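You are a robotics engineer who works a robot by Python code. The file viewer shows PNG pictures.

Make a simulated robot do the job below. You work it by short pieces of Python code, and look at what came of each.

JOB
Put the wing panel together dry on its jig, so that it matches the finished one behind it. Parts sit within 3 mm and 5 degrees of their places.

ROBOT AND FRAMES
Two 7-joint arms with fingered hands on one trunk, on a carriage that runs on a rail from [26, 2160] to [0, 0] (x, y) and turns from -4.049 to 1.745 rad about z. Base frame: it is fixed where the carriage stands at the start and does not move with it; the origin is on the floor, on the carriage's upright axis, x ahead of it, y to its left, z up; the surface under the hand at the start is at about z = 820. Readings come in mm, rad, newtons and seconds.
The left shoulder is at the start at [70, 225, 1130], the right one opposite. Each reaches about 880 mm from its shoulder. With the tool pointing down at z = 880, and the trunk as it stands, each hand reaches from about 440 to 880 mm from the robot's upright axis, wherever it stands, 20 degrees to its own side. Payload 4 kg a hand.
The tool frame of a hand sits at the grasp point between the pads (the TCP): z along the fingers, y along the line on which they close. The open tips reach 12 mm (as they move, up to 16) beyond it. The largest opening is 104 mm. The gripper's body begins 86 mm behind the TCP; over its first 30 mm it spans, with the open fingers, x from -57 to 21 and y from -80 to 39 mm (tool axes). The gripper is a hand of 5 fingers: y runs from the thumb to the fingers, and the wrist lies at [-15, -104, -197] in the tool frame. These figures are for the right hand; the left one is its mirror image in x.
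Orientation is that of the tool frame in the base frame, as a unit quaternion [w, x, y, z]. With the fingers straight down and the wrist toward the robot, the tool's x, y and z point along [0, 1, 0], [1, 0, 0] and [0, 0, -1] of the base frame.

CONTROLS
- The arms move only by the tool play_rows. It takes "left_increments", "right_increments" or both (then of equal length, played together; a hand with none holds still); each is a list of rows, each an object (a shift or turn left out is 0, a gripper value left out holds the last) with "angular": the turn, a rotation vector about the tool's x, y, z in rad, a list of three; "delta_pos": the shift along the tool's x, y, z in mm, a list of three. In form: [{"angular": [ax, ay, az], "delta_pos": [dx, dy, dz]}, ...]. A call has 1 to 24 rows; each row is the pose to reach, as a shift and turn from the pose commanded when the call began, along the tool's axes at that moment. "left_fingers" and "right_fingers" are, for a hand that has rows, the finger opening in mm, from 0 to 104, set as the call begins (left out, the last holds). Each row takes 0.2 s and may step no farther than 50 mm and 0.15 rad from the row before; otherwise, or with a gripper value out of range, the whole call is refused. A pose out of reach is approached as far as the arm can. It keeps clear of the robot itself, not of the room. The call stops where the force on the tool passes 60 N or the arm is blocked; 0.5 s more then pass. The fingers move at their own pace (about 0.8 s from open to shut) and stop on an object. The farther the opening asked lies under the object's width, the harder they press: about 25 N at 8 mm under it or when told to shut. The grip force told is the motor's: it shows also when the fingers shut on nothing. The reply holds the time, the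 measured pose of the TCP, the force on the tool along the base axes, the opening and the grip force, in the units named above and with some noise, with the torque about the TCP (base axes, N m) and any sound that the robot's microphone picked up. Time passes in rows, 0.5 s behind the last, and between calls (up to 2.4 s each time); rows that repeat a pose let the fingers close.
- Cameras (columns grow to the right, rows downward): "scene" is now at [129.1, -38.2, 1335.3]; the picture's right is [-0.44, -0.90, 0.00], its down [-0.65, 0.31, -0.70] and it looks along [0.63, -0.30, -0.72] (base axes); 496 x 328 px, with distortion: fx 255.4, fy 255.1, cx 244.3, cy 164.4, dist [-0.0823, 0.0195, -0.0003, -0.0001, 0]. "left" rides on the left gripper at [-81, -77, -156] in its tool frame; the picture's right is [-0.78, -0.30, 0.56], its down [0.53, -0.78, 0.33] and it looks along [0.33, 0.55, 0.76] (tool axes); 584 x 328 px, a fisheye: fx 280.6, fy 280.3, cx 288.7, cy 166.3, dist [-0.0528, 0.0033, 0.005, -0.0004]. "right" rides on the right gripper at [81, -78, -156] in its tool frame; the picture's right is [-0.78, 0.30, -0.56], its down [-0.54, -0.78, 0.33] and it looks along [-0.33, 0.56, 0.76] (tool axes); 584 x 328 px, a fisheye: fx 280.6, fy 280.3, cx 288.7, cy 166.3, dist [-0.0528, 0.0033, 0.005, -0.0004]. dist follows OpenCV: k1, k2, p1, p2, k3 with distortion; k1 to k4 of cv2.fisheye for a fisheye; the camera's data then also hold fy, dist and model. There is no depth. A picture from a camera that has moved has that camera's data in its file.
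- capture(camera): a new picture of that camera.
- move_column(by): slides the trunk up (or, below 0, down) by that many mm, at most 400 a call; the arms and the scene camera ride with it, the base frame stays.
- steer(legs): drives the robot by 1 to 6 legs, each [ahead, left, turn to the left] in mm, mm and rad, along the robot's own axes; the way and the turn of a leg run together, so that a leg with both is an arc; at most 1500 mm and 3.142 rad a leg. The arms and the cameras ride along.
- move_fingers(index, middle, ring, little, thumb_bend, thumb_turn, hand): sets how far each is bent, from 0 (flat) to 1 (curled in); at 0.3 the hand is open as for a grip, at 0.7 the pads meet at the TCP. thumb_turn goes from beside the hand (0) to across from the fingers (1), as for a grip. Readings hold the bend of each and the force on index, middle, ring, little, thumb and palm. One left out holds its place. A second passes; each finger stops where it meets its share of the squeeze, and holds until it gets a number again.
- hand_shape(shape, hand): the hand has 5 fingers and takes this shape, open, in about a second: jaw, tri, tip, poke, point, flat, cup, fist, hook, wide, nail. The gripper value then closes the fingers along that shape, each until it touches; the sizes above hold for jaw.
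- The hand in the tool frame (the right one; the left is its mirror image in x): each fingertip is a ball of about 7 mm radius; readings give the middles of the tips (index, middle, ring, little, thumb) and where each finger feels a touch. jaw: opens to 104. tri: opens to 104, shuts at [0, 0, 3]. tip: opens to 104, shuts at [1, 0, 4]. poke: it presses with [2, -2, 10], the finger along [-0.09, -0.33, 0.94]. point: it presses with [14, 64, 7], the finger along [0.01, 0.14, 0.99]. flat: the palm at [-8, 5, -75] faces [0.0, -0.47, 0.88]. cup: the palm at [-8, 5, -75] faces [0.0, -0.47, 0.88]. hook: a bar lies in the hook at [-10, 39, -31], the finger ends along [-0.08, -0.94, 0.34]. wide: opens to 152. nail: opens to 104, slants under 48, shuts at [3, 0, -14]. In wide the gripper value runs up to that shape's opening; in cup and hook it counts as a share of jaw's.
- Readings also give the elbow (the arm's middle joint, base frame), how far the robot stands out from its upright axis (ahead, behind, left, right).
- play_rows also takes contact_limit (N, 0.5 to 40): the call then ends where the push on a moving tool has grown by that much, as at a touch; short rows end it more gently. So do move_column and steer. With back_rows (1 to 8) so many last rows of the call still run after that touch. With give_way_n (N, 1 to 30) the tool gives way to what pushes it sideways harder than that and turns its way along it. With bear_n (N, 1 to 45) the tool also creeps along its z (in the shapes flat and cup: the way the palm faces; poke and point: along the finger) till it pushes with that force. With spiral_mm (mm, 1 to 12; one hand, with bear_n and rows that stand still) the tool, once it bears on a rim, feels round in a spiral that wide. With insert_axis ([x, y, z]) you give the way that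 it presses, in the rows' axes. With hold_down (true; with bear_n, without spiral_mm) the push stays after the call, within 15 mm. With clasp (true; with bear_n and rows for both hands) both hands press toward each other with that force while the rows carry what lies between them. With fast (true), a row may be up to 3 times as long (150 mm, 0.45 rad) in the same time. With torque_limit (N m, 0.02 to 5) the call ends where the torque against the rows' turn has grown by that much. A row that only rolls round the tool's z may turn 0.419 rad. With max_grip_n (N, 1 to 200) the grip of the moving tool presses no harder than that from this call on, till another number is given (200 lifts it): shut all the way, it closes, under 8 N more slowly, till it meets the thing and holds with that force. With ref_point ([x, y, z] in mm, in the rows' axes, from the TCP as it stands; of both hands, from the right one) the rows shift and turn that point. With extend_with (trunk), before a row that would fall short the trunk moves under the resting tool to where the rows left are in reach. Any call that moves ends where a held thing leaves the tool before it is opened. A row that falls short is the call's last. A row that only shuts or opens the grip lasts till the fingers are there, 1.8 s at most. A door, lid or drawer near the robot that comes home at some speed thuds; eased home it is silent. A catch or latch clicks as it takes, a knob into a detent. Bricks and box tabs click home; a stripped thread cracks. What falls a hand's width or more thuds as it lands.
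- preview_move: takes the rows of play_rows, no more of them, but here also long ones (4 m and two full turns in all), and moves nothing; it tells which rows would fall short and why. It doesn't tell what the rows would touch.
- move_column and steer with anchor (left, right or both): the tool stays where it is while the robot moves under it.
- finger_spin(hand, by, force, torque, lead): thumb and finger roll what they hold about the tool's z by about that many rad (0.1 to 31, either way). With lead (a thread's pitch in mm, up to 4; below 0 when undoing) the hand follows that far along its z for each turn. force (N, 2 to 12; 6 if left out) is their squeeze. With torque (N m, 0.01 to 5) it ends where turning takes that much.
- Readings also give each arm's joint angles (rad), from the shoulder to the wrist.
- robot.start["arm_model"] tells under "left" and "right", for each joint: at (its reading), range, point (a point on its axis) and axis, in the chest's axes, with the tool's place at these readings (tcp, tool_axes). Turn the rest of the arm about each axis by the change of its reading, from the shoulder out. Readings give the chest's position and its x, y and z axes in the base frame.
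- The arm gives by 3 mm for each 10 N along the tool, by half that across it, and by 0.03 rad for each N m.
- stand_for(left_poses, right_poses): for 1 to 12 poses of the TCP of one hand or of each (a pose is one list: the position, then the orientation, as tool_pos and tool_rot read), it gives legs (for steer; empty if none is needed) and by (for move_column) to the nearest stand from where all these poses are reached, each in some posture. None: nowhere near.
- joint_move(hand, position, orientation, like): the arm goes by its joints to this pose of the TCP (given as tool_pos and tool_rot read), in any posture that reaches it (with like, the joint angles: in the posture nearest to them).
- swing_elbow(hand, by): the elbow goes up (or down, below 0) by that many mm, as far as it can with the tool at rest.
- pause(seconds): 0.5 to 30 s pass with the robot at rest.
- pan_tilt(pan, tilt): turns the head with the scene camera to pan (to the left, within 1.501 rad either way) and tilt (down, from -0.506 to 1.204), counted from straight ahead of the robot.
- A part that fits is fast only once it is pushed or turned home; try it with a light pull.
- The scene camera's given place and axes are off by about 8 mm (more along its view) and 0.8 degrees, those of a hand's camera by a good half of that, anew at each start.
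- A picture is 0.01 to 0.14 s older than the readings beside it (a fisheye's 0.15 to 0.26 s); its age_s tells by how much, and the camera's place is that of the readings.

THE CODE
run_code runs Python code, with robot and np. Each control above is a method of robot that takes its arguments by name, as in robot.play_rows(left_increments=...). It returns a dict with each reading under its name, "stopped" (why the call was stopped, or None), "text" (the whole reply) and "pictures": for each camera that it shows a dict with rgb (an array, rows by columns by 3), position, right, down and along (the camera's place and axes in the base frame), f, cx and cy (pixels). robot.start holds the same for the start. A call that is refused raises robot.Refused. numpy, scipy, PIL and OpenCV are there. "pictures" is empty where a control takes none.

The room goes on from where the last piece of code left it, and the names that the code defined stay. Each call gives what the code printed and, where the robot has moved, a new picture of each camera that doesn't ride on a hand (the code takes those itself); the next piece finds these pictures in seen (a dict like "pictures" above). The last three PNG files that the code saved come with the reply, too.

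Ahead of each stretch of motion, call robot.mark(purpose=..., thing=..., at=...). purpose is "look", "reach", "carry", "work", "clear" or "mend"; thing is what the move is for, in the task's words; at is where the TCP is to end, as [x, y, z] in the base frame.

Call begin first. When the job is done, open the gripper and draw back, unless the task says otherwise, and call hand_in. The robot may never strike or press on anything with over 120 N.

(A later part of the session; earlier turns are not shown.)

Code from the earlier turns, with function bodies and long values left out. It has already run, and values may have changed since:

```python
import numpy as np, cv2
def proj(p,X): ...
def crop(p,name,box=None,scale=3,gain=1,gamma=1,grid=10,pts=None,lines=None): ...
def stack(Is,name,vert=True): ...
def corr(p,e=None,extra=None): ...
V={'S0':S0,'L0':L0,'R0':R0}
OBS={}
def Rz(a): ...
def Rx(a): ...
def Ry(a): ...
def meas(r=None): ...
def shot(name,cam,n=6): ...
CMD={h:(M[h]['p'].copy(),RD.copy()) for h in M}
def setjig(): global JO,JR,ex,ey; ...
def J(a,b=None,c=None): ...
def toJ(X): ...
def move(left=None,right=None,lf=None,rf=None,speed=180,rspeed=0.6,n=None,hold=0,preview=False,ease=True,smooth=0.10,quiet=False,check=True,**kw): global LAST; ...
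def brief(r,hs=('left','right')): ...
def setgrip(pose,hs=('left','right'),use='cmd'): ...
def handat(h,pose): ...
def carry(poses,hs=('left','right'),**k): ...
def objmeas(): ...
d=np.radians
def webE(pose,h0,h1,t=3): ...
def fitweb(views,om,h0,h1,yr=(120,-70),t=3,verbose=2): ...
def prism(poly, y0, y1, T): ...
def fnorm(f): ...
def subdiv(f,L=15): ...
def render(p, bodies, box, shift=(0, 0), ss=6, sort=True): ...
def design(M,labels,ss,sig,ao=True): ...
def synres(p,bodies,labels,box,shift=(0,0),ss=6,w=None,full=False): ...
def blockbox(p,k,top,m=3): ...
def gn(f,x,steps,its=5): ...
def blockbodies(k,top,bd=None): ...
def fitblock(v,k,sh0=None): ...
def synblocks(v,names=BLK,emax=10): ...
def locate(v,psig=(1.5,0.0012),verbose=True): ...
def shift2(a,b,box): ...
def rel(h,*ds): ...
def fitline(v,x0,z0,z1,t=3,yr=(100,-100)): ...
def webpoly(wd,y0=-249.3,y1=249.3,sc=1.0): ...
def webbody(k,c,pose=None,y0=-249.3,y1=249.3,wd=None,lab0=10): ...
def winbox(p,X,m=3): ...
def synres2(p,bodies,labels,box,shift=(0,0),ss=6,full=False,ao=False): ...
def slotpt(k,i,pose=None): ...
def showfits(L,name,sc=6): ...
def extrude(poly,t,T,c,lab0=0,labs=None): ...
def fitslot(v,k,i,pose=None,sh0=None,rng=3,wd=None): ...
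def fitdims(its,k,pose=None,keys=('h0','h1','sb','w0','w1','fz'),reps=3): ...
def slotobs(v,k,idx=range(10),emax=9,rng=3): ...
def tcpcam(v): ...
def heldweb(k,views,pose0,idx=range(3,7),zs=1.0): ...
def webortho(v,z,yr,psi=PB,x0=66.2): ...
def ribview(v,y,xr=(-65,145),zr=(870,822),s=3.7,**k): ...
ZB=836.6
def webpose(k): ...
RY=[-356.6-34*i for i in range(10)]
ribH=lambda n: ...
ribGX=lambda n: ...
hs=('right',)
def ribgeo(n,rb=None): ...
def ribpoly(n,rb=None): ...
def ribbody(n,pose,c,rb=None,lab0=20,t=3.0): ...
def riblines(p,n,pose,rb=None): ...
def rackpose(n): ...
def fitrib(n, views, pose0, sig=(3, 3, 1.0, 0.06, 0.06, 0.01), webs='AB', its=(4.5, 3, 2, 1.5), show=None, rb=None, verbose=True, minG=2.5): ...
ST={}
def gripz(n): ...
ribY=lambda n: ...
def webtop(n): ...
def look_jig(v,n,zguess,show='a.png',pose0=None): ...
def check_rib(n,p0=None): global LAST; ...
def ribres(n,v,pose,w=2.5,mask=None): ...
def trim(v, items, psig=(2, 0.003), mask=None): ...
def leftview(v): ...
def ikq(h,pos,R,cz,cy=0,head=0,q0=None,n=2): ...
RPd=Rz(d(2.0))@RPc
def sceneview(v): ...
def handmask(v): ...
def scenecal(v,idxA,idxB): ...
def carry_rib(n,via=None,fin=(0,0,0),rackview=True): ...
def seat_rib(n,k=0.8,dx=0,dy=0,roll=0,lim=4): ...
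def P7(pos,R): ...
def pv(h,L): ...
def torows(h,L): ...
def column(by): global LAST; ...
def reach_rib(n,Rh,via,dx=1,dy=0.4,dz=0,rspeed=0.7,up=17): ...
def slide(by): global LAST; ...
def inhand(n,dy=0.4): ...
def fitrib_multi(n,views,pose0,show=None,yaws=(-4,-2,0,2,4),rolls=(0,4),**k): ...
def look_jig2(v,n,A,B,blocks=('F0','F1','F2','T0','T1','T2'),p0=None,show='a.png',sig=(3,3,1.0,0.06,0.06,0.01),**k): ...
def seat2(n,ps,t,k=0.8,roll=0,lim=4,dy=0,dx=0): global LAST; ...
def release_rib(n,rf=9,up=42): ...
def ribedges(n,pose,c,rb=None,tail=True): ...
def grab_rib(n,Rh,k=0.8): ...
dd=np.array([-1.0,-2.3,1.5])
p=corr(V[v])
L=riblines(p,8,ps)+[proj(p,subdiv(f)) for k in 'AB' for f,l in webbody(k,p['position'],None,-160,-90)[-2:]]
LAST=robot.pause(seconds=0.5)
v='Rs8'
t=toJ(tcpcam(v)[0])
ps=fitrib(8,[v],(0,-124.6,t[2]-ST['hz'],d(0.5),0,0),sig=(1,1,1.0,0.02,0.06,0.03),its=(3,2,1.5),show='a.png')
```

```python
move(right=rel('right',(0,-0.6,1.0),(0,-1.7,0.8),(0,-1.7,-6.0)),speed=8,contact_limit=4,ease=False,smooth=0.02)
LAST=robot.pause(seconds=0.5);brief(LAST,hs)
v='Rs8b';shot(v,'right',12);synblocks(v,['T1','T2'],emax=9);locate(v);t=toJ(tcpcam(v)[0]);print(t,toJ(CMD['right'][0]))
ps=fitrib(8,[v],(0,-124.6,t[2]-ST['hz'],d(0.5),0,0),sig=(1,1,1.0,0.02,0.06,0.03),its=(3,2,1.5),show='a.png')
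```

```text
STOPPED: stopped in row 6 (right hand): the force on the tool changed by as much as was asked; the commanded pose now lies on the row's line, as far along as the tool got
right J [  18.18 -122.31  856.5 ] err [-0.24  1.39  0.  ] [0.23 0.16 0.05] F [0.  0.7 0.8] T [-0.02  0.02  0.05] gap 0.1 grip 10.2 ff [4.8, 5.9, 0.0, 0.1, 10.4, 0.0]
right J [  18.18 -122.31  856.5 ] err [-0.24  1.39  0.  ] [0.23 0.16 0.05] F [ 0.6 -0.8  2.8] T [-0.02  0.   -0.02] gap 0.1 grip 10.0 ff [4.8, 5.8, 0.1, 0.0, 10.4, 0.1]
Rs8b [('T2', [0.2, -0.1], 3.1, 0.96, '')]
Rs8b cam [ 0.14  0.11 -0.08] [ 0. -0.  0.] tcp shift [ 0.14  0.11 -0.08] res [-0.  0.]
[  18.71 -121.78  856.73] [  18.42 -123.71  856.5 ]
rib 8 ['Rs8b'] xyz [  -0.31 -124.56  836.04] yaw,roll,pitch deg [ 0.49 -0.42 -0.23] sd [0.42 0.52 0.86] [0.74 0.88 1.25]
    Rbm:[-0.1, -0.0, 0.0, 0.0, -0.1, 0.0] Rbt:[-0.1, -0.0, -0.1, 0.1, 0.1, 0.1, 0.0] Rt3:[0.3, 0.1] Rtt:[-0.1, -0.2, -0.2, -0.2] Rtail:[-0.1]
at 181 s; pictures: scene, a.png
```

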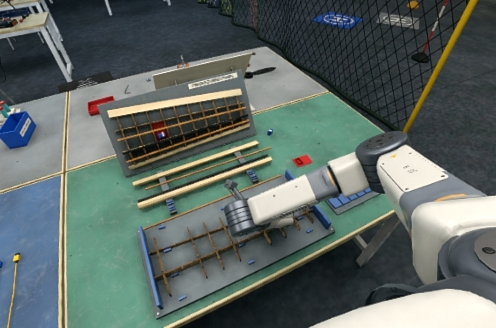

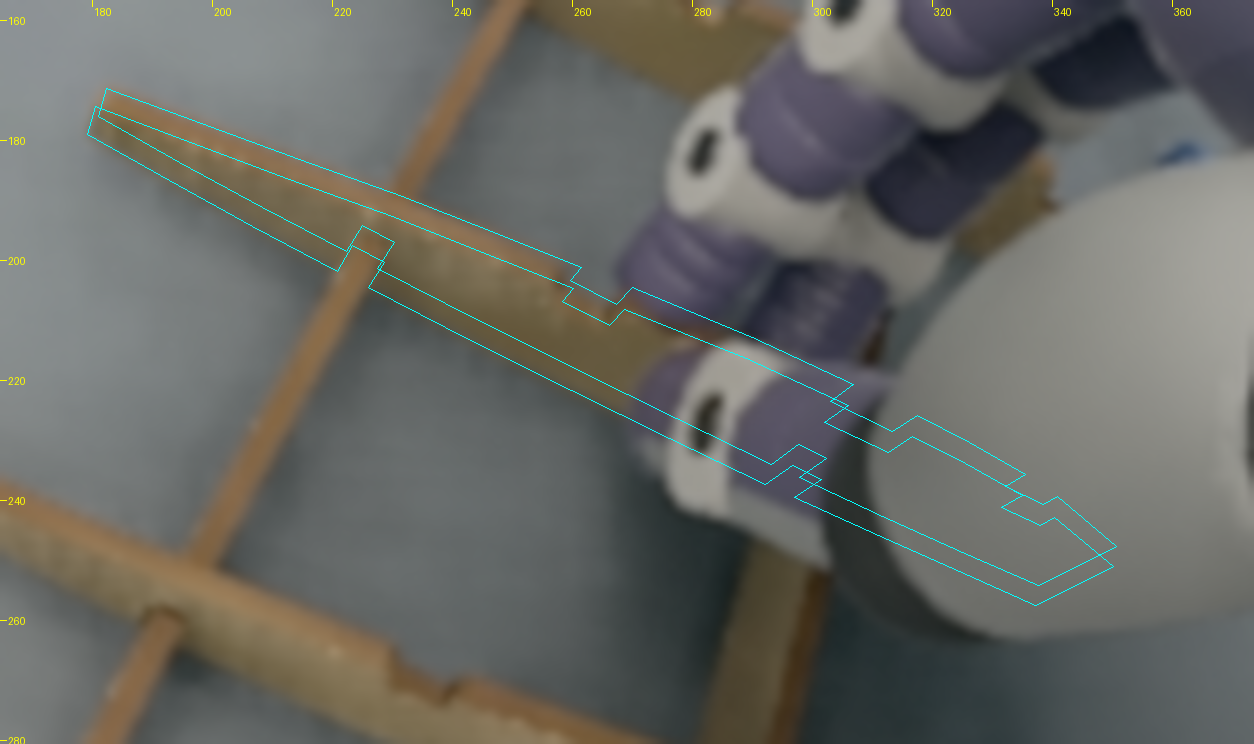

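```python
release_rib(8,up=55)
move(right=rel('right',(0,0,52)),speed=130)
v='R32';shot(v,'right',8);synblocks(v,['T1','T2'],emax=9);locate(v)
for n in (7,8,9,10): fitrib(n,[v],(0,ribY(n)+0.4,ZB,0,d(-5) if n==10 else 0,0),sig=(1,2,0.3,0.02,0.1,0.004),its=(3,2,1.5),show='a.png')
robot.mark(purpose='reach',thing='rib 10',at=J(18,-205,856).tolist())
slide(-96.)
v='R33';shot(v,'right',8);synblocks(v,['T1','T2'],emax=9);locate(v)
for n in (8,9,10): fitrib(n,[v],(0,ribY(n)+0.4,ZB,0,d(-7) if n==10 else 0,0),sig=(1,2,0.3,0.02,0.1,0.004),its=(3,2,1.5),show='b.png')
crop(V[v],'c.png',None,2.5,gamma=0.8,grid=40)
```

```text
gap 8.4
right J [  18.07 -121.62  909.  ] err [-0.35  2.09 -0.3 ] [0.34 0.06 0.18] F [-1.  -0.2  0.2] T [-0.01 -0.01  0.01] gap 8.4 grip 0.0 ff [0.0, 0.0, 0.1, 0.1, 0.1, 0.1]
R32 [('T1', [-1.5, -0.5], 3.2, 0.86, ''), ('T2', [-1.2, -0.2], 3.1, 0.92, '')]
R32 cam [-1.2  -0.41  0.09] [-0.01  0.01  0.02] tcp shift [-1.19 -0.46  0.12] res [ 0.  0. -0. -0.]
rib 7 ['R32'] xyz [ -0.21 -74.34 836.51] yaw,roll,pitch deg [0.31 0.88 0.  ] sd [0.36 0.09 0.3 ] [0.09 0.41 0.23]
    Rbn:[-0.2, -0.2, -0.1, -0.1, -0.1, -0.1, -0.1] Rbm:[0.0, 0.1, 0.2, 0.0, 0.1, -0.0, 0.1, 0.2, 0.1, 0.2, 0.2, 0.2] Rbt:[0.2, 0.2, 0.0, -0.0, 0.1, -0.0, -0.8, -1.1] Rtn:[0.3, 0.1, 0.1] Rt1:[0.2, 0.0] Rt2:[0.0, -0.1] Rt3:[-0.1, -0.2] Rtt:[-0.0, -0.1, -0.0, 0.0] Rnose:[0.1, 0.1] Rtail:[-0.5]
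rib 8 ['R32'] xyz [   0.07 -124.73  836.6 ] yaw,roll,pitch deg [0.22 0.64 0.  ] sd [0.41 0.15 0.3 ] [0.14 0.97 0.23]
    Rbn:[-0.0, 0.0, -0.1, -0.1, -0.0, 0.0, -0.0] Rbm:[-0.0, 0.0, 0.0, -0.0, -0.0, 0.0, 0.1, -0.1, -0.0, 0.0, 0.1, 0.1] Rbt:[0.2, 0.1, -0.0, 0.1, 0.1, -0.0, -0.7] Rt3:[0.3, -0.1] Rtt:[-0.1, -0.1, -0.1, -0.1] Rtail:[-0.0]
rib 9 ['R32'] xyz [   0.19 -174.21  836.6 ] yaw,roll,pitch deg [0.35 4.64 0.01] sd [0.43 0.32 0.3 ] [0.28 1.47 0.23]
    Rbm:[-0.1, 0.0, -0.0, -0.0, -0.0, -0.1, 0.0] Rbt:[0.2, 0.1, 0.1, 0.2, -0.0, -0.1, -0.1] Rt3:[0.3, -0.1] Rtt:[-0.1, -0.1, -0.2, -0.2] Rtail:[-0.1]
rib 10 ['R32'] xyz [   0.44 -223.92  836.6 ] yaw,roll,pitch deg [0.3  6.5  0.01] sd [0.47 0.42 0.3 ] [0.38 2.72 0.23]
    Rbm:[-0.1, 0.0, -0.1, 0.0, 0.0, 0.1] Rbt:[0.2, 0.1, 0.0, -0.1, 0.0, -0.0] Rt3:[-0.1] Rtt:[-0.2, -0.1, -0.2, -0.1] Rtail:[-0.0]
left J [  49.19  395.77 1102.  ] err [-0.65 -1.64  2.  ] [ 0.08  0.08 -0.12] F [ 1.3 -0.5 -0.2] T [ 0.    0.   -0.01] gap 8.9 grip 0.0 ff [0.0, 0.0, 0.0, 0.0, 0.0, 0.0]
right J [  19.34 -220.01  906.9 ] err [ 0.41  1.85 -2.4 ] [ 0.46 -0.06  0.09] F [ 0.4 -0.7  0.2] T [ 0.03 -0.02  0.03] gap 8.4 grip 0.1 ff [0.0, 0.0, 0.1, 0.0, 0.1, 0.0]
moved [ -0.85 -98.15   0.  ] [1.0, -1.8, -0.002] [0.5, -4.5, 1329.4] [1.0, -0.0002, 0.0002]
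R33 [('T2', [2.4, -1.7], 2.7, 0.88, '')]
R33 cam [ 1.07  2.15 -0.49] [ 0.02 -0.01  0.01] tcp shift [ 1.1   2.19 -0.52] res [-0.  0.]
rib 8 ['R33'] xyz [  -0.03 -125.01  836.6 ] yaw,roll,pitch deg [ 0.27 -0.16  0.  ] sd [0.86 0.7  0.3 ] [0.49 1.14 0.23]
    Rbt:[-0.0, -0.0, -0.0, 0.0, 0.0, 0.0, 0.0] Rtt:[-0.0, 0.0, 0.0, -0.0] Rtail:[-0.0]
rib 9 ['R33'] xyz [   0.73 -174.37  836.47] yaw,roll,pitch deg [ 0.14  0.91 -0.01] sd [0.43 0.11 0.31] [0.11 0.52 0.23]
    Rbn:[-0.1, -0.2, -0.1, -0.1, -0.1, -0.1] Rbm:[0.0, 0.2, 0.2, 0.1, 0.1, 0.1, 0.1, 0.1, 0.1, 0.2, 0.2] Rbt:[0.2, 0.2, 0.1, 0.0, -0.2, -0.9, -0.8] Rtn:[0.5, 0.2] Rt1:[0.1, -0.1] Rt2:[-0.0] Rt3:[-0.1, -0.2] Rtt:[-0.0, -0.0, 0.1, 0.2] Rnose:[0.5] Rtail:[-0.4]
rib 10 ['R33'] xyz [   0.34 -223.58  836.59] yaw,roll,pitch deg [-0.08  2.6  -0.  ] sd [0.41 0.17 0.3 ] [0.16 1.36 0.23]
    Rbn:[0.0, 0.2, 0.2, 0.1, 0.1, 0.0] Rbm:[-0.1, -0.3, -0.1, -0.1, -0.2, -0.2, -0.1, -0.0, 0.1, -0.0] Rbt:[0.1, 0.1, 0.1, 0.1, 0.3, -0.2] Rt3:[-0.1] Rtt:[-0.2, -0.0, 0.0, 0.1] Rtail:[0.1]
at 185 s; pictures: scene, a.png, b.png, c.png
```

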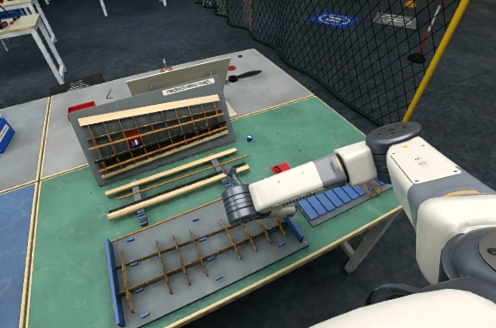

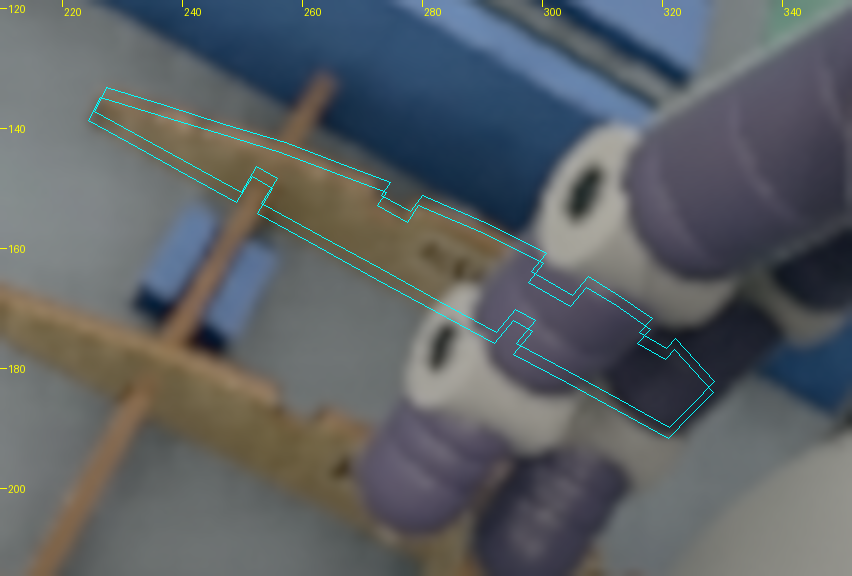

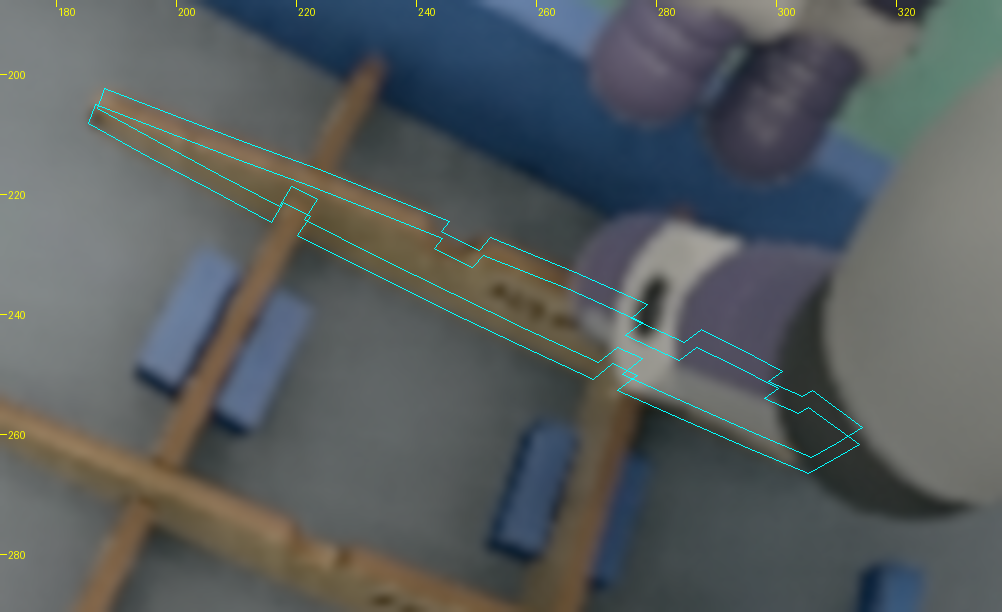

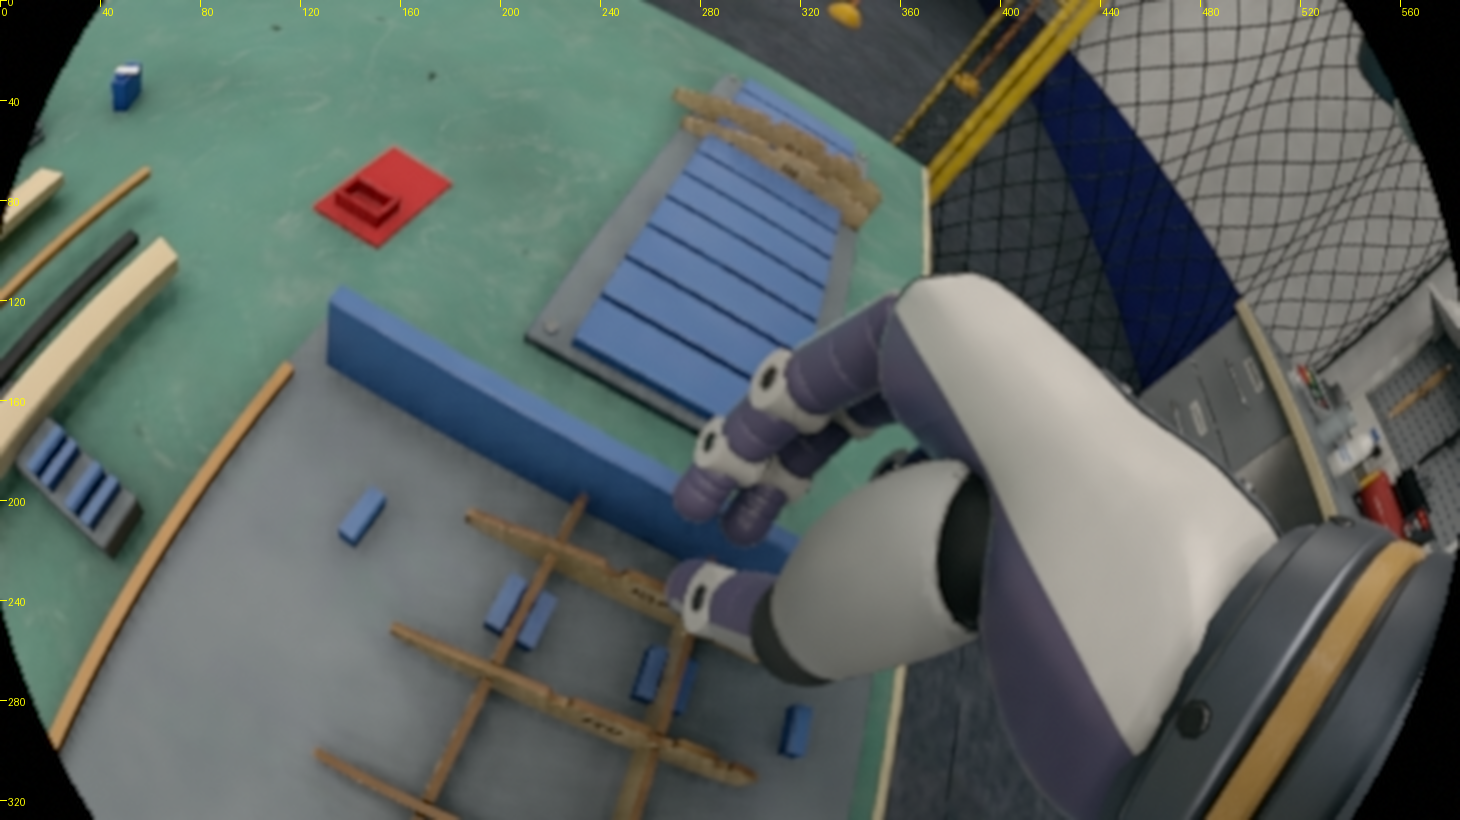

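```python
R6=Ry(d(-10))@Rx(d(-1))@RPd
robot.mark(purpose='reach',thing='rib 6',at=J(22,RY[6],855).tolist())
move(right=[(J(20,-245,945),Rz(d(-125))@RPd),(J(20,-275,960),Rz(d(-60))@RPd),(J(20,-300,950),R6)],speed=200,rspeed=0.7,hold=1)
print(LAST['right_joint angles'])
c0=LAST['chest position'][2];LAST=robot.move_column(by=-200.,anchor='right');CMD['left']=(CMD['left'][0]+[0,0,-200],CMD['left'][1]);brief(LAST);print(LAST['right_joint angles'],LAST['chest position'])
v='R34';shot(v,'right',12);synblocks(v,['F1','F2','T2'],emax=9);slotobs(v,'A',[5]);locate(v)
for n in (8,9,10): fitrib(n,[v],(0,ribY(n),ZB,0,0,0),sig=(1,2,0.3,0.02,0.1,0.004),its=(3,2,1.5),minG=1.2)
p=corr(V[v]);L=riblines(p,10,(0,-225,ZB,0,0,0))+riblines(p,9,(0,-175,ZB,0,0,0));uv=np.concatenate(L);b=(*(uv.min(0).astype(int)-8),*(uv.max(0).astype(int)+8))
stack([crop(p,None,b,8,gamma=0.7,lines=L),crop(p,None,b,8,gamma=0.7)],'c.png',False)
```

```text
right J [  19.89 -295.61  948.4 ] err [-0.11  4.39 -1.6 ] [ 0.4  -0.21  0.11] F [0.  0.5 0.7] T [ 0.01 -0.01  0.  ] gap 8.4 grip 0.1 ff [0.1, 0.0, 0.0, 0.1, 0.0, 0.0]
[1.407, 1.321, -1.953, 1.604, 2.382, -0.845, -1.873]
left J [ 49.76 397.77 901.6 ] err [-0.08  0.37  1.6 ] [-0.16  0.   -0.28] F [-0.1  0.1 -0.3] T [ 0.   -0.04 -0.02] gap 8.9 grip 0.0 ff [0.0, 0.0, 0.0, 0.0, 0.0, 0.0]
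right J [  20.87 -294.29  948.  ] err [ 0.87  5.71 -2.  ] [ 0.52 -0.21  0.12] F [-0.2  0.6 -0.6] T [ 0.01 -0.02  0.02] gap 8.4 grip 0.1 ff [0.1, 0.0, 0.1, 0.0, 0.0, 0.0]
[1.77, 1.466, -1.761, 1.768, 2.248, -1.248, -1.447] [-0.3, -0.2, 1130.4]
R34 [('F1', [0.3, -0.3], 3.8, 0.71, ''), ('F2', [0.6, 0.1], 2.5, 0.81, ''), ('T2', [1.6, 2.9], 12.3, 0.01, 'X')]
R34 A [(5, [-2.3, -2.5], 10.5, 'X')]
R34 cam [-0.44  0.15 -0.73] [-0.01  0.   -0.03] tcp shift [-0.41  0.07 -0.75] res [ 0.1  0.1 -0.1 -0.1]
rib 8 ['R34'] xyz [   0.09 -125.1   836.66] yaw,roll,pitch deg [ 0.24 -3.1  -0.08] sd [0.42 0.34 0.3 ] [0.31 1.94 0.23]
    Rbn:[0.2, 0.1, -0.0, -0.1, 0.0, 0.1, 0.0, 0.1] Rbm:[-0.1, -0.1, -0.1, -0.0, -0.1, -0.1, -0.1, -0.1, 0.0, 0.0] Rbt:[-0.2, -0.1, -0.0] Rtn:[-0.5, -0.3] Rt1:[-0.1] Rt3:[0.5] Rtt:[0.7, 0.7, 0.7] Rnose:[0.2]
rib 9 ['R34'] xyz [  -0.11 -174.25  836.61] yaw,roll,pitch deg [ 0.14  1.51 -0.01] sd [0.35 0.28 0.3 ] [0.3  1.29 0.23]
    Rbn:[0.2, 0.1, -0.1, -0.1, 0.1, 0.1, -0.0] Rbm:[-0.2, -0.2, -0.1, 0.1, -0.0, -0.0, 0.0, 0.2, 0.2] Rtn:[-0.3, -0.1] Rt1:[0.0, 0.2] Rnose:[0.0]
rib 10 ['R34'] xyz [  -0.12 -224.83  836.6 ] yaw,roll,pitch deg [-0.08  0.47  0.  ] sd [0.33 0.22 0.3 ] [0.21 1.57 0.23]
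    Rbn:[-0.1, -0.2, -0.1, 0.0, 0.1, 0.1, 0.1] Rbm:[0.1, -0.1, 0.0, 0.2, -0.0, -0.1, 0.0, 0.1] Rbt:[-0.2, -0.1, 0.1] Rtn:[-0.4, -0.3] Rt1:[0.6] Rnose:[0.0]
at 194 s; pictures: scene, c.png
```

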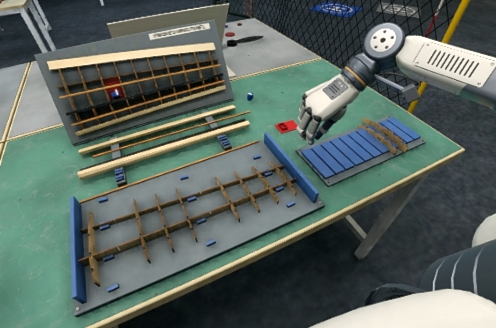

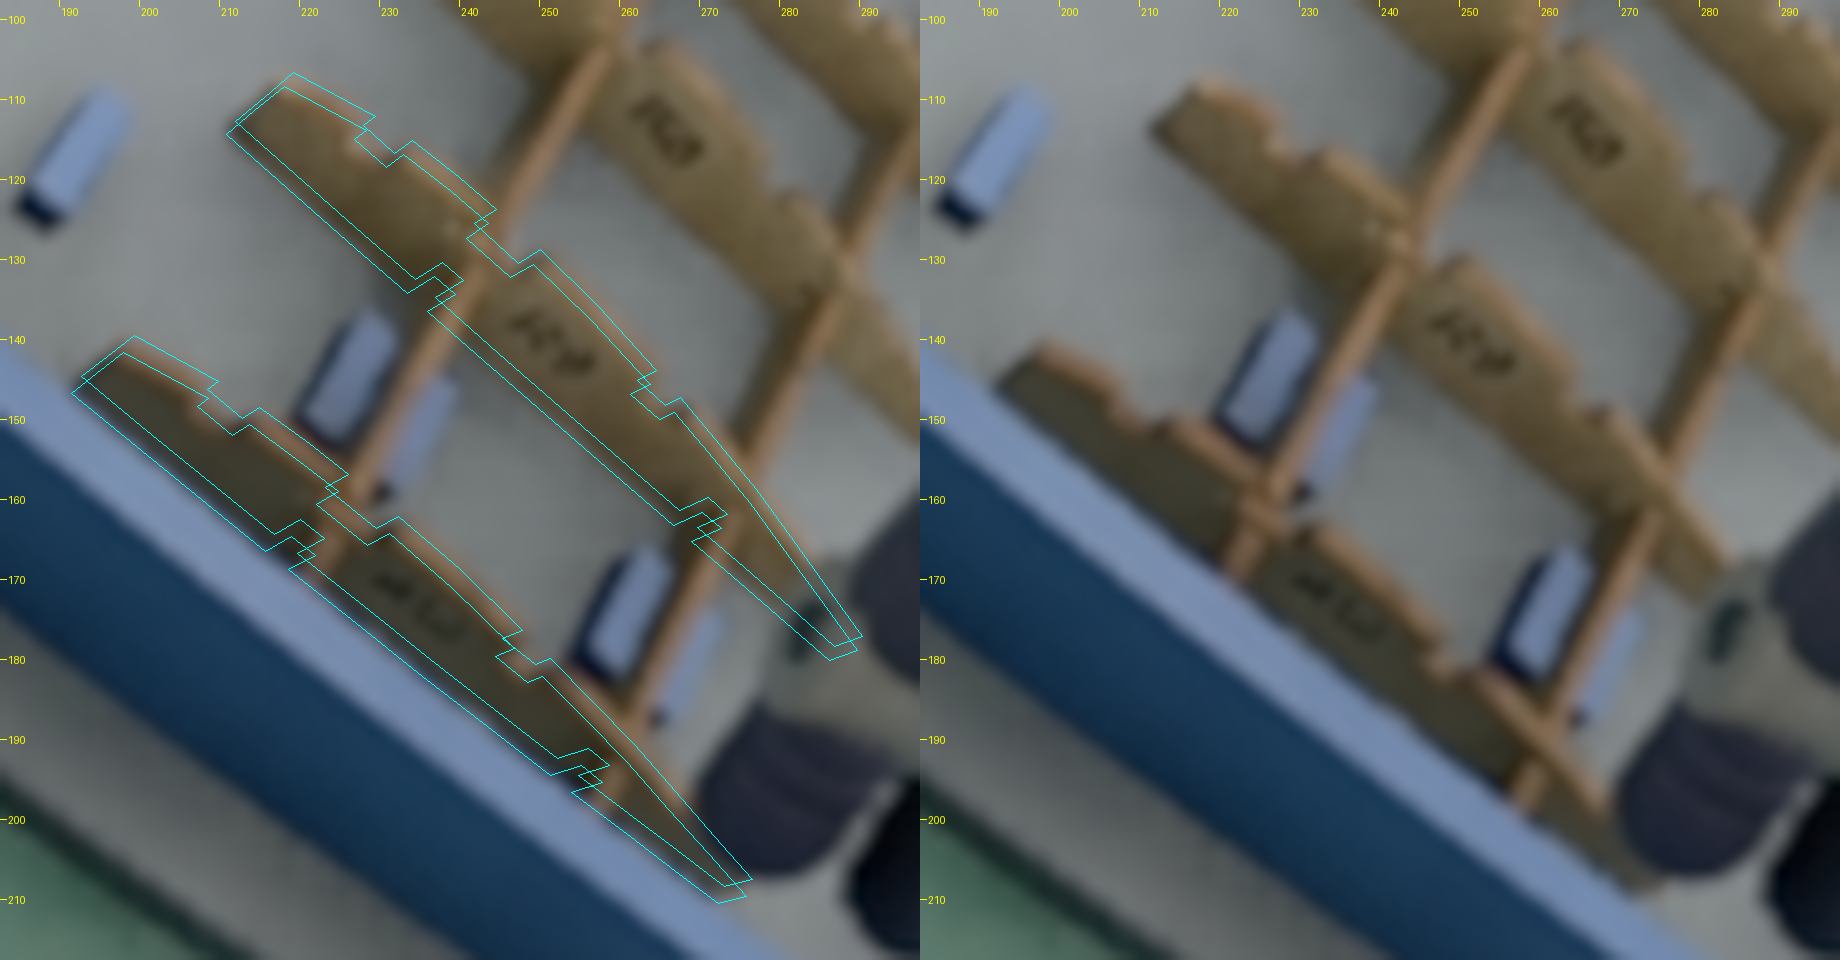

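```python
CMD['right']=(CMD['right'][0]+JR@[0.3,4.8,-1.8],Rx(d(0.4))@Ry(d(-0.2))@CMD['right'][1])
print(LAST['right_elbow'])
R2_=Ry(d(-19))@Rx(d(-4))@RPd
L=[(J(22,-450,910),R6),(J(22,RY[6],874),R6),(J(22,RY[6],854),R6),(J(22,RY[6],892),R6),(J(22,-450,908),R6),(J(22,-235,908),R6),(J(22,-25,908),R6),(J(22,-25,860),R6),(J(22,-25,905),R6),(J(22,-300,905),R2_),(J(22,-500,905),R2_),(J(22,RY[7],878),R2_),(J(22,RY[7],856),R2_),(J(22,RY[7],895),R2_),(J(22,-400,913),R2_),(J(22,-100,913),R2_),(J(22,175,913),R2_),(J(22,175,862),Rx(d(4))@R2_)]
print(pv('right',L))
```

```text
[123.3, -560.2, 1137.0]
every row is in reach
right fingertips at the last pose, as now bent (base frame): [[455.0, 111.0, 855.0], [471.0, 112.0, 860.0], [468.0, 89.0, 920.0], [477.0, 87.0, 931.0], [463.0, 87.0, 857.0]]
at 194 s; pictures: scene
```

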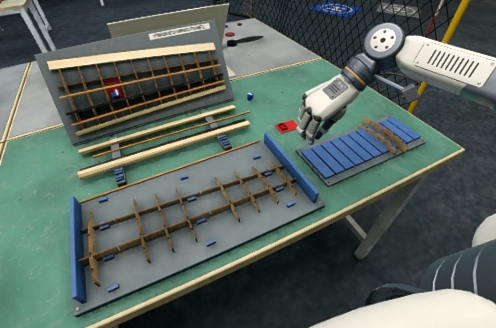

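```python
LAST=robot.swing_elbow(hand='right',by=-130.);brief(LAST,hs);print(LAST['right_joint angles'],LAST['right_elbow'])
t_=pv('right',L);print(t_[:200]);assert 'every row' in t_
reach_rib(6,R6,[(J(22,RY[6]+70,903),R6)],dx=1.3,dy=0.6,dz=-2.5,up=18)
print(LAST['right_joint angles'],LAST['right_elbow'])
```

```text
right J [  20.38 -294.6   948.  ] err [ 0.08  0.6  -0.2 ] [-0.12  0.21  0.22] F [-0.2 -0.4  0.3] T [-0.03 -0.02 -0.01] gap 8.4 grip 0.0 ff [0.1, 0.0, 0.0, 0.0, 0.0, 0.1]
[0.431, 1.154, -0.082, 1.768, 1.881, -1.628, -1.239] [145.0, -535.4, 1015.0]
every row is in reach
right fingertips at the last pose, as now bent (base frame): [[455.0, 111.0, 855.0], [471.0, 112.0, 860.0], [468.0, 89.0, 920.0], [477.0, 87.0, 931.0], [463.0, 87.0, 857.0]]
right J [  23.6  -562.58  872.5 ] err [ 0.91 -2.58  0.35] [-0.05  0.25  0.08] F [ 0.   0.  -0.1] T [0.01 0.   0.03] gap 10.3 grip 0.1 ff [0.0, 0.0, 0.0, 0.1, 0.0, 0.1]
rib 6 ['Rh6'] xyz [   1.23 -561.    830.48] yaw,roll,pitch deg [ 0.    0.78 -0.01] sd [0.22 0.17 0.3 ] [0.15 0.46 0.17]
    Rbn:[0.1, 0.1, -0.2, -0.3] Rbm:[0.2, 0.2, 0.2, 0.1] Rbt:[-0.1, 0.0, 0.1, -0.2, -0.1] Rtn:[-0.6, -0.1, 0.0] Rt1:[-0.2, -0.1] Rt2:[-0.0, 0.1] Rnose:[-0.2, 0.3]
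tcp [  21.94 -560.9   872.33] suggested shift [0.18 0.5  0.  ]
[0.92, 1.105, -0.347, 0.581, 1.557, -1.97, -2.196] [208.9, -524.7, 1053.2]
at 199 s; pictures: scene, a.png, b.png
```

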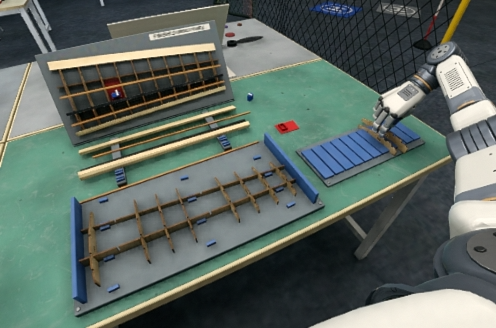

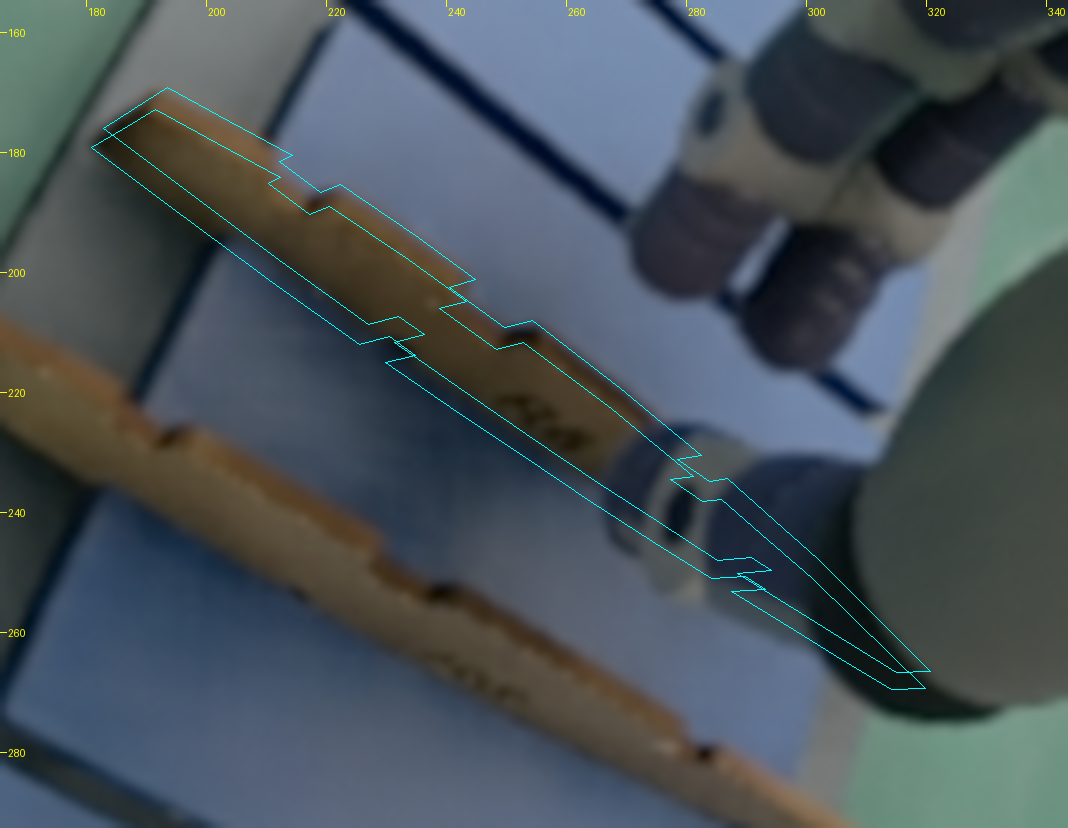

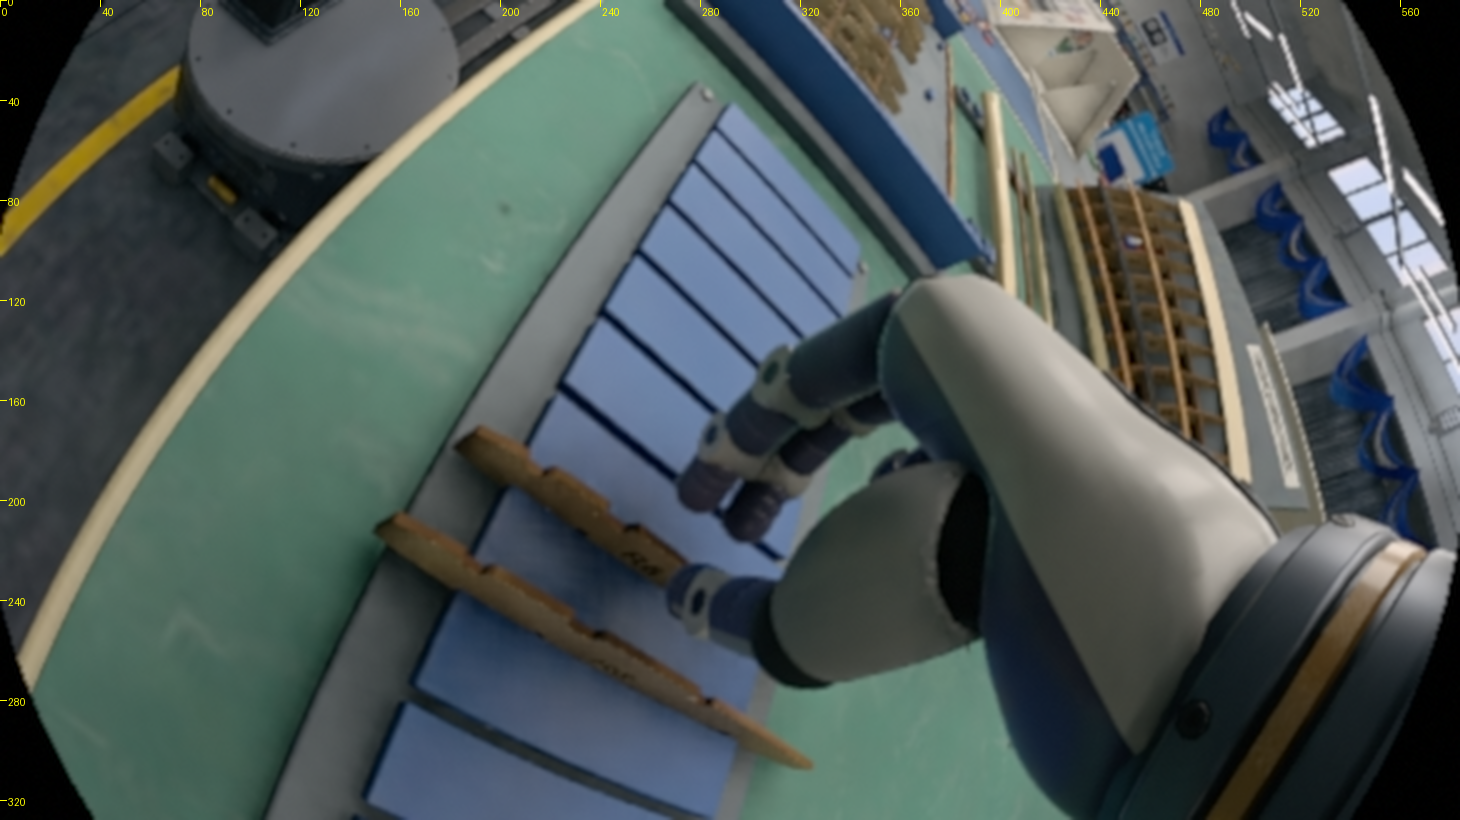

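```python
def hoverlook(v,n,nb,blocks=('F0','F1','F2','T0','T1','T2'),A=[],multi=True,p0=None,dy=-0.6,sig=(3,3,1.0,0.06,0.06,0.01)):
    shot(v,'right',12);synblocks(v,list(blocks),emax=7)
    if A: slotobs(v,'A',A)
    locate(v);t=toJ(tcpcam(v)[0]);print('tcp',t,'cmd',toJ(CMD['right'][0]),'read',toJ(meas()['right']['p']))
    for m in nb: fitrib(m,[v],(0,ribY(m),ZB,0,0,0),sig=(1,2,0.3,0.02,0.1,0.004),its=(3,2,1.5))
    if multi: ps=fitrib_multi(n,[v],(t[0]-ST['hx'],t[1]+dy,t[2]-ST['hz'],0,0,0),sig=sig,show='a.png',rolls=(-4,0,4))
    else: ps=fitrib(n,[v],p0 if p0 is not None else (0,ribY(n),t[2]-ST['hz'],0,0,0),sig=sig,its=(3,2,1.5),show='a.png')
    ST['ps']=ps;ST['t']=t;return ps
if grab_rib(6,R6,k=0.9):
    x0,y0=inhand(6,0.6)
    carry([(x0,y0,866),(x0,y0+25,884),(0,-235,884),(0,-45,882),(0,-25,webtop(6)+4)],hs,speed=220,hold=2)
    print(LAST['right_joint angles'],LAST['right_fingertips'])
    ps=hoverlook('Rj6',6,[5,7])
    p=sceneview('S26');L=riblines(p,6,ps)+riblines(p,7,(0,-75,ZB,0,0,0))+riblines(p,5,(0,25,ZB,0,0,0))
    uv=np.concatenate(L);b=(*(uv.min(0).astype(int)-8),*(uv.max(0).astype(int)+8))
    stack([crop(p,None,b,8,gamma=0.8,lines=L),crop(p,None,b,8,gamma=0.8)],'c.png',False)
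```

```text
right J [  23.35 -558.78  853.3 ] err [ 0.49  0.76 -0.85] [-0.18  0.36  0.19] F [0.4 0.2 0. ] T [ 0.01  0.02 -0.01] gap 10.3 grip 0.1 ff [0.0, 0.0, 0.0, 0.0, 0.0, 0.0]
right J [  23.15 -558.89  853.5 ] err [ 0.29  0.66 -0.65] [-0.17  0.25  0.07] F [0.  0.  0.4] T [ 0.   -0.04  0.02] gap 0.0 grip 10.2 ff [3.9, 5.7, 0.0, 0.0, 10.0, 0.1]
rib 6 ['Rg6'] xyz [   1.25 -561.01  831.05] yaw,roll,pitch deg [-1.53 -1.66  0.03] sd [0.4  0.78 1.48] [0.29 0.71 0.17]
    Rbn:[0.3, 0.1, 0.3, 0.6] Rbm:[-0.8, -0.7, -0.7, -0.5] Rbt:[0.0, 0.2] Rtn:[-0.7, -0.1, -0.1] Rt1:[0.1, 0.4] Rt2:[0.7, 0.8] Rnose:[-0.0, 0.1]
in hand 20.89257005901805 23.13666798696488 tcp [  22.14 -560.49  853.26] cmd [  22.85 -559.55  854.15]
right J [ 19.91 -23.58 882.5 ] err [-0.98  0.82 -1.62] [-0.28  0.13  0.06] F [-0.1  0.1  0.5] T [ 0.    0.03 -0.01] gap 0.0 grip 9.6 ff [4.2, 5.9, 0.1, 0.0, 9.9, 0.1]
[0.717, 0.712, -0.679, 2.059, 1.368, -1.379, -0.648] [[9.2, 7.7, 4.5], [-8.0, 6.2, 3.8], [-24.9, -3.8, -64.6], [-35.4, -5.8, -70.3], [0.5, -6.1, 3.7]]
Rj6 [('F0', [-0.4, -0.2], 5.2, 0.81, ''), ('F1', [-0.0, -1.0], 2.9, 0.82, ''), ('T0', [-3.9, -5.0], 6.7, 0.0, 'X'), ('T1', [-5.2, -3.2], 13.6, 0.15, 'X')]
Rj6 cam [ 0.37 -1.08  0.65] [ 0.01 -0.   -0.01] tcp shift [ 0.39 -1.07  0.67] res [ 0. -0. -0.  0.]
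tcp [ 20.06 -24.43 881.18] cmd [ 20.89 -24.4  884.12] read [ 19.91 -23.58 882.5 ]
rib 5 ['Rj6'] xyz [ -0.43  25.43 836.59] yaw,roll,pitch deg [ 0.43  1.88 -0.05] sd [0.29 0.24 0.3 ] [0.27 0.77 0.23]
    Rbn:[0.0, -0.1, -0.0, 0.2, 0.1, -0.1, -0.1, 0.1, -0.1] Rbm:[-0.0, 0.0, 0.0] Rtn:[-0.3, -0.0, -0.2] Rt1:[0.3] Rnose:[-0.4, 0.5]
rib 7 ['Rj6'] xyz [  0.18 -74.99 836.61] yaw,roll,pitch deg [ 0.7  -0.33 -0.03] sd [0.28 0.08 0.3 ] [0.1  0.46 0.23]
    Rbn:[0.4, 0.2, 0.0, 0.0, 0.1, 0.1, -0.0, -0.0] Rbm:[-0.2, -0.2, -0.2, -0.2, -0.1, -0.2, -0.3, -0.2, -0.1] Rbt:[1.2, 1.0] Rtn:[-0.1, -0.1, -0.1] Rt1:[-0.0] Rtt:[0.1, 0.1, 0.1, 0.1] Rnose:[-0.2, 0.2]
start [ -0.83 -23.57 858.04] [-4.  0.  0.]
rib 6 ['Rj6'] xyz [ -0.47 -23.29 858.09] yaw,roll,pitch deg [-1.69 -0.28 -0.05] sd [0.34 0.53 0.98] [0.36 0.65 0.55]
    Rbn:[0.3, 0.0, 0.0, 0.0, -0.1, -0.1, -0.2] Rbm:[-0.0, 0.0, 0.0, 0.0] Rtn:[-0.3, -0.1, -0.1] Rt2:[0.4] Rnose:[-0.0, 0.0]
S26 [('F0', [0.1, -0.0], 16.9, 0.86, ''), ('F1', [0.2, -0.2], 4.2, 0.84, ''), ('F2', [0.0, -0.3], 3.5, 0.87, '')]
at 205 s; pictures: scene, a.png, c.png
```

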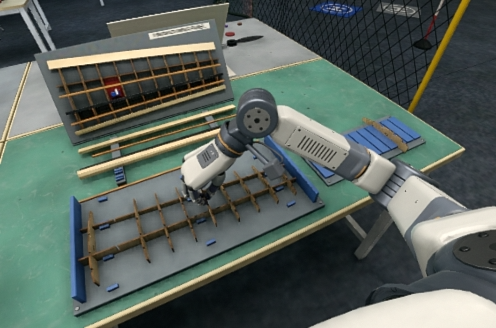

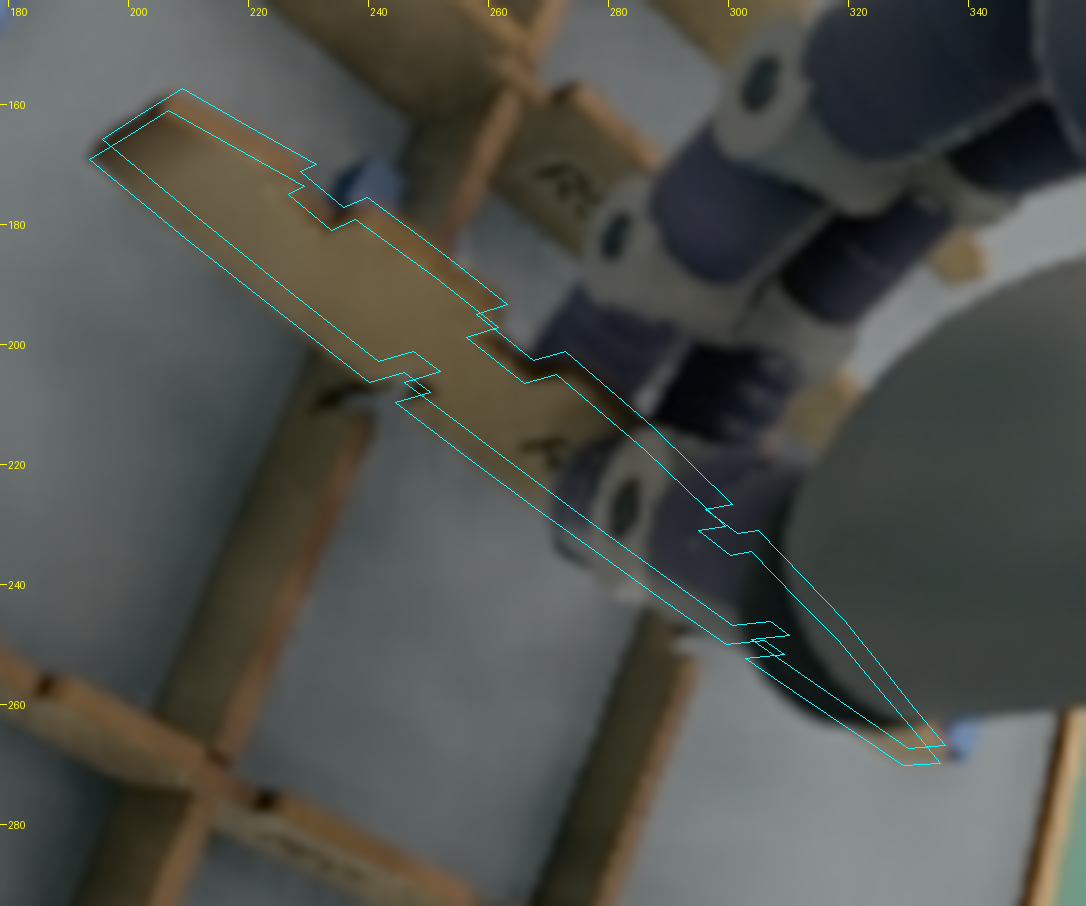

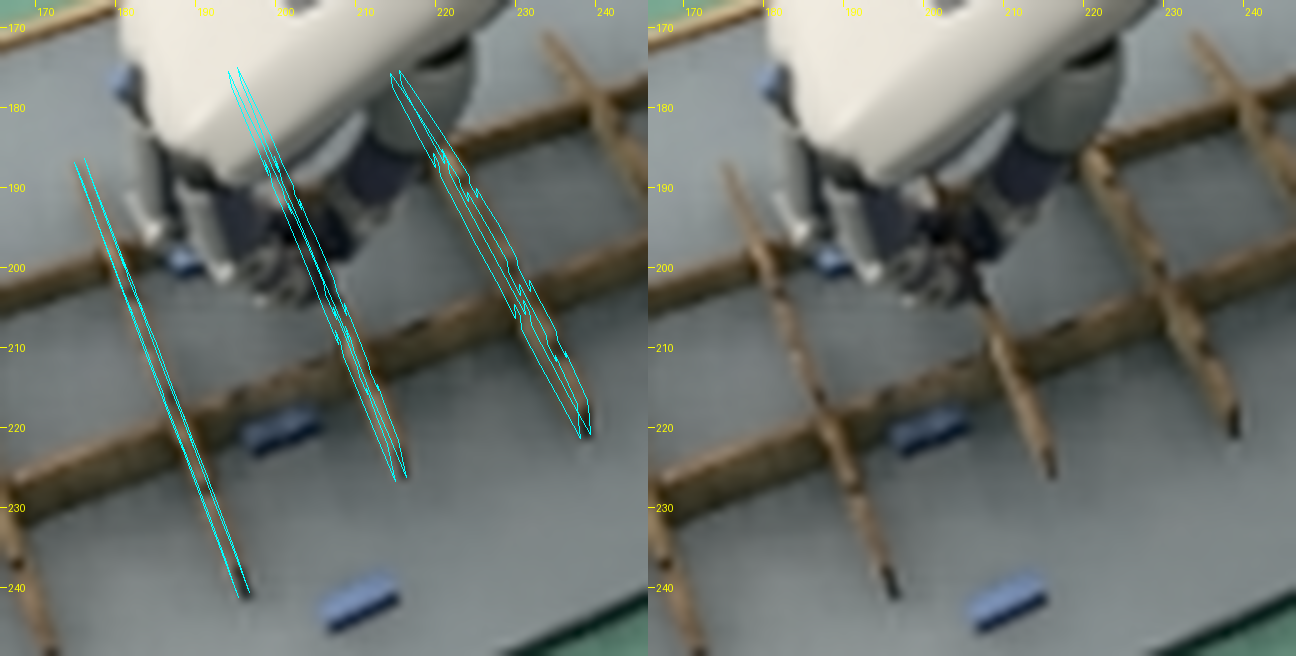

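```python
setgrip((-0.2,-23.4,860.0,d(-1.1),d(-0.3),0),hs)
carry([(0,-24.9,webtop(6)+2,d(0.4),0,0),(0,-24.9,847.5,d(0.4),0,0)],hs,speed=20,rspeed=0.12,contact_limit=4,ease=False,smooth=0.02)
LAST=robot.pause(seconds=0.5)
ps=hoverlook('Rj6b',6,[7],multi=False)
p=corr(V['Rj6b']);L=riblines(p,6,ps)+[proj(p,subdiv(f)) for k in 'B' for f,l in webbody(k,p['position'],None,-60,10)[-2:]]
stack([crop(p,None,(285,235,350,285),11,gamma=0.7,lines=L),crop(p,None,(285,235,350,285),11,gamma=0.7)],'b.png',False)
```

```text
right J [ 20.24 -25.68 870.7 ] err [-0.87 -0.2  -0.92] [0.08 0.22 0.12] F [-0.7  0.2  0.3] T [ 0.01 -0.01 -0.02] gap 0.0 grip 10.5 ff [4.4, 5.8, 0.0, 0.1, 10.1, 0.0]
Rj6b [('F0', [-1.1, -0.1], 6.8, 0.7, ''), ('F1', [-1.2, -0.4], 3.1, 0.88, ''), ('T0', [1.7, 5.2], 5.9, 0.0, 'X'), ('T1', [-2.7, -0.6], 14.7, 0.29, 'X')]
Rj6b cam [ 0.7  -0.34  0.99] [ 0.02 -0.   -0.03] tcp shift [ 0.75 -0.34  1.03] res [ 0.1  0.  -0.  -0. ]
tcp [ 20.52 -26.08 870.79] cmd [ 21.11 -25.47 871.62] read [ 20.34 -25.77 870.9 ]
rib 7 ['Rj6b'] xyz [  0.2  -75.13 836.66] yaw,roll,pitch deg [ 0.53 -0.37 -0.1 ] sd [0.23 0.09 0.3 ] [0.1  0.47 0.24]
    Rbn:[0.2, 0.1, 0.0, 0.2, 0.1, -0.1, 0.1, 0.0] Rbm:[-0.0, -0.2, -0.1, -0.1, -0.0, -0.1, -0.1, -0.0, 0.1] Rbt:[-0.2, -0.0] Rtn:[-0.3, -0.1, -0.3] Rt1:[0.0] Rtt:[0.4, 0.5, 0.4, 0.4] Rnose:[-0.2, 0.2]
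rib 6 ['Rj6b'] xyz [  0.03 -25.35 847.57] yaw,roll,pitch deg [-0.87  0.71 -0.11] sd [0.33 0.55 0.98] [0.37 0.75 0.56]
    Rbn:[0.2, 0.0, 0.0, -0.0, 0.0, -0.1, -0.1, -0.1] Rbm:[0.0, 0.0, 0.1] Rtn:[-0.4, 0.1, 0.1] Rnose:[-0.2, 0.2]
at 207 s; pictures: scene, a.png, b.png
```

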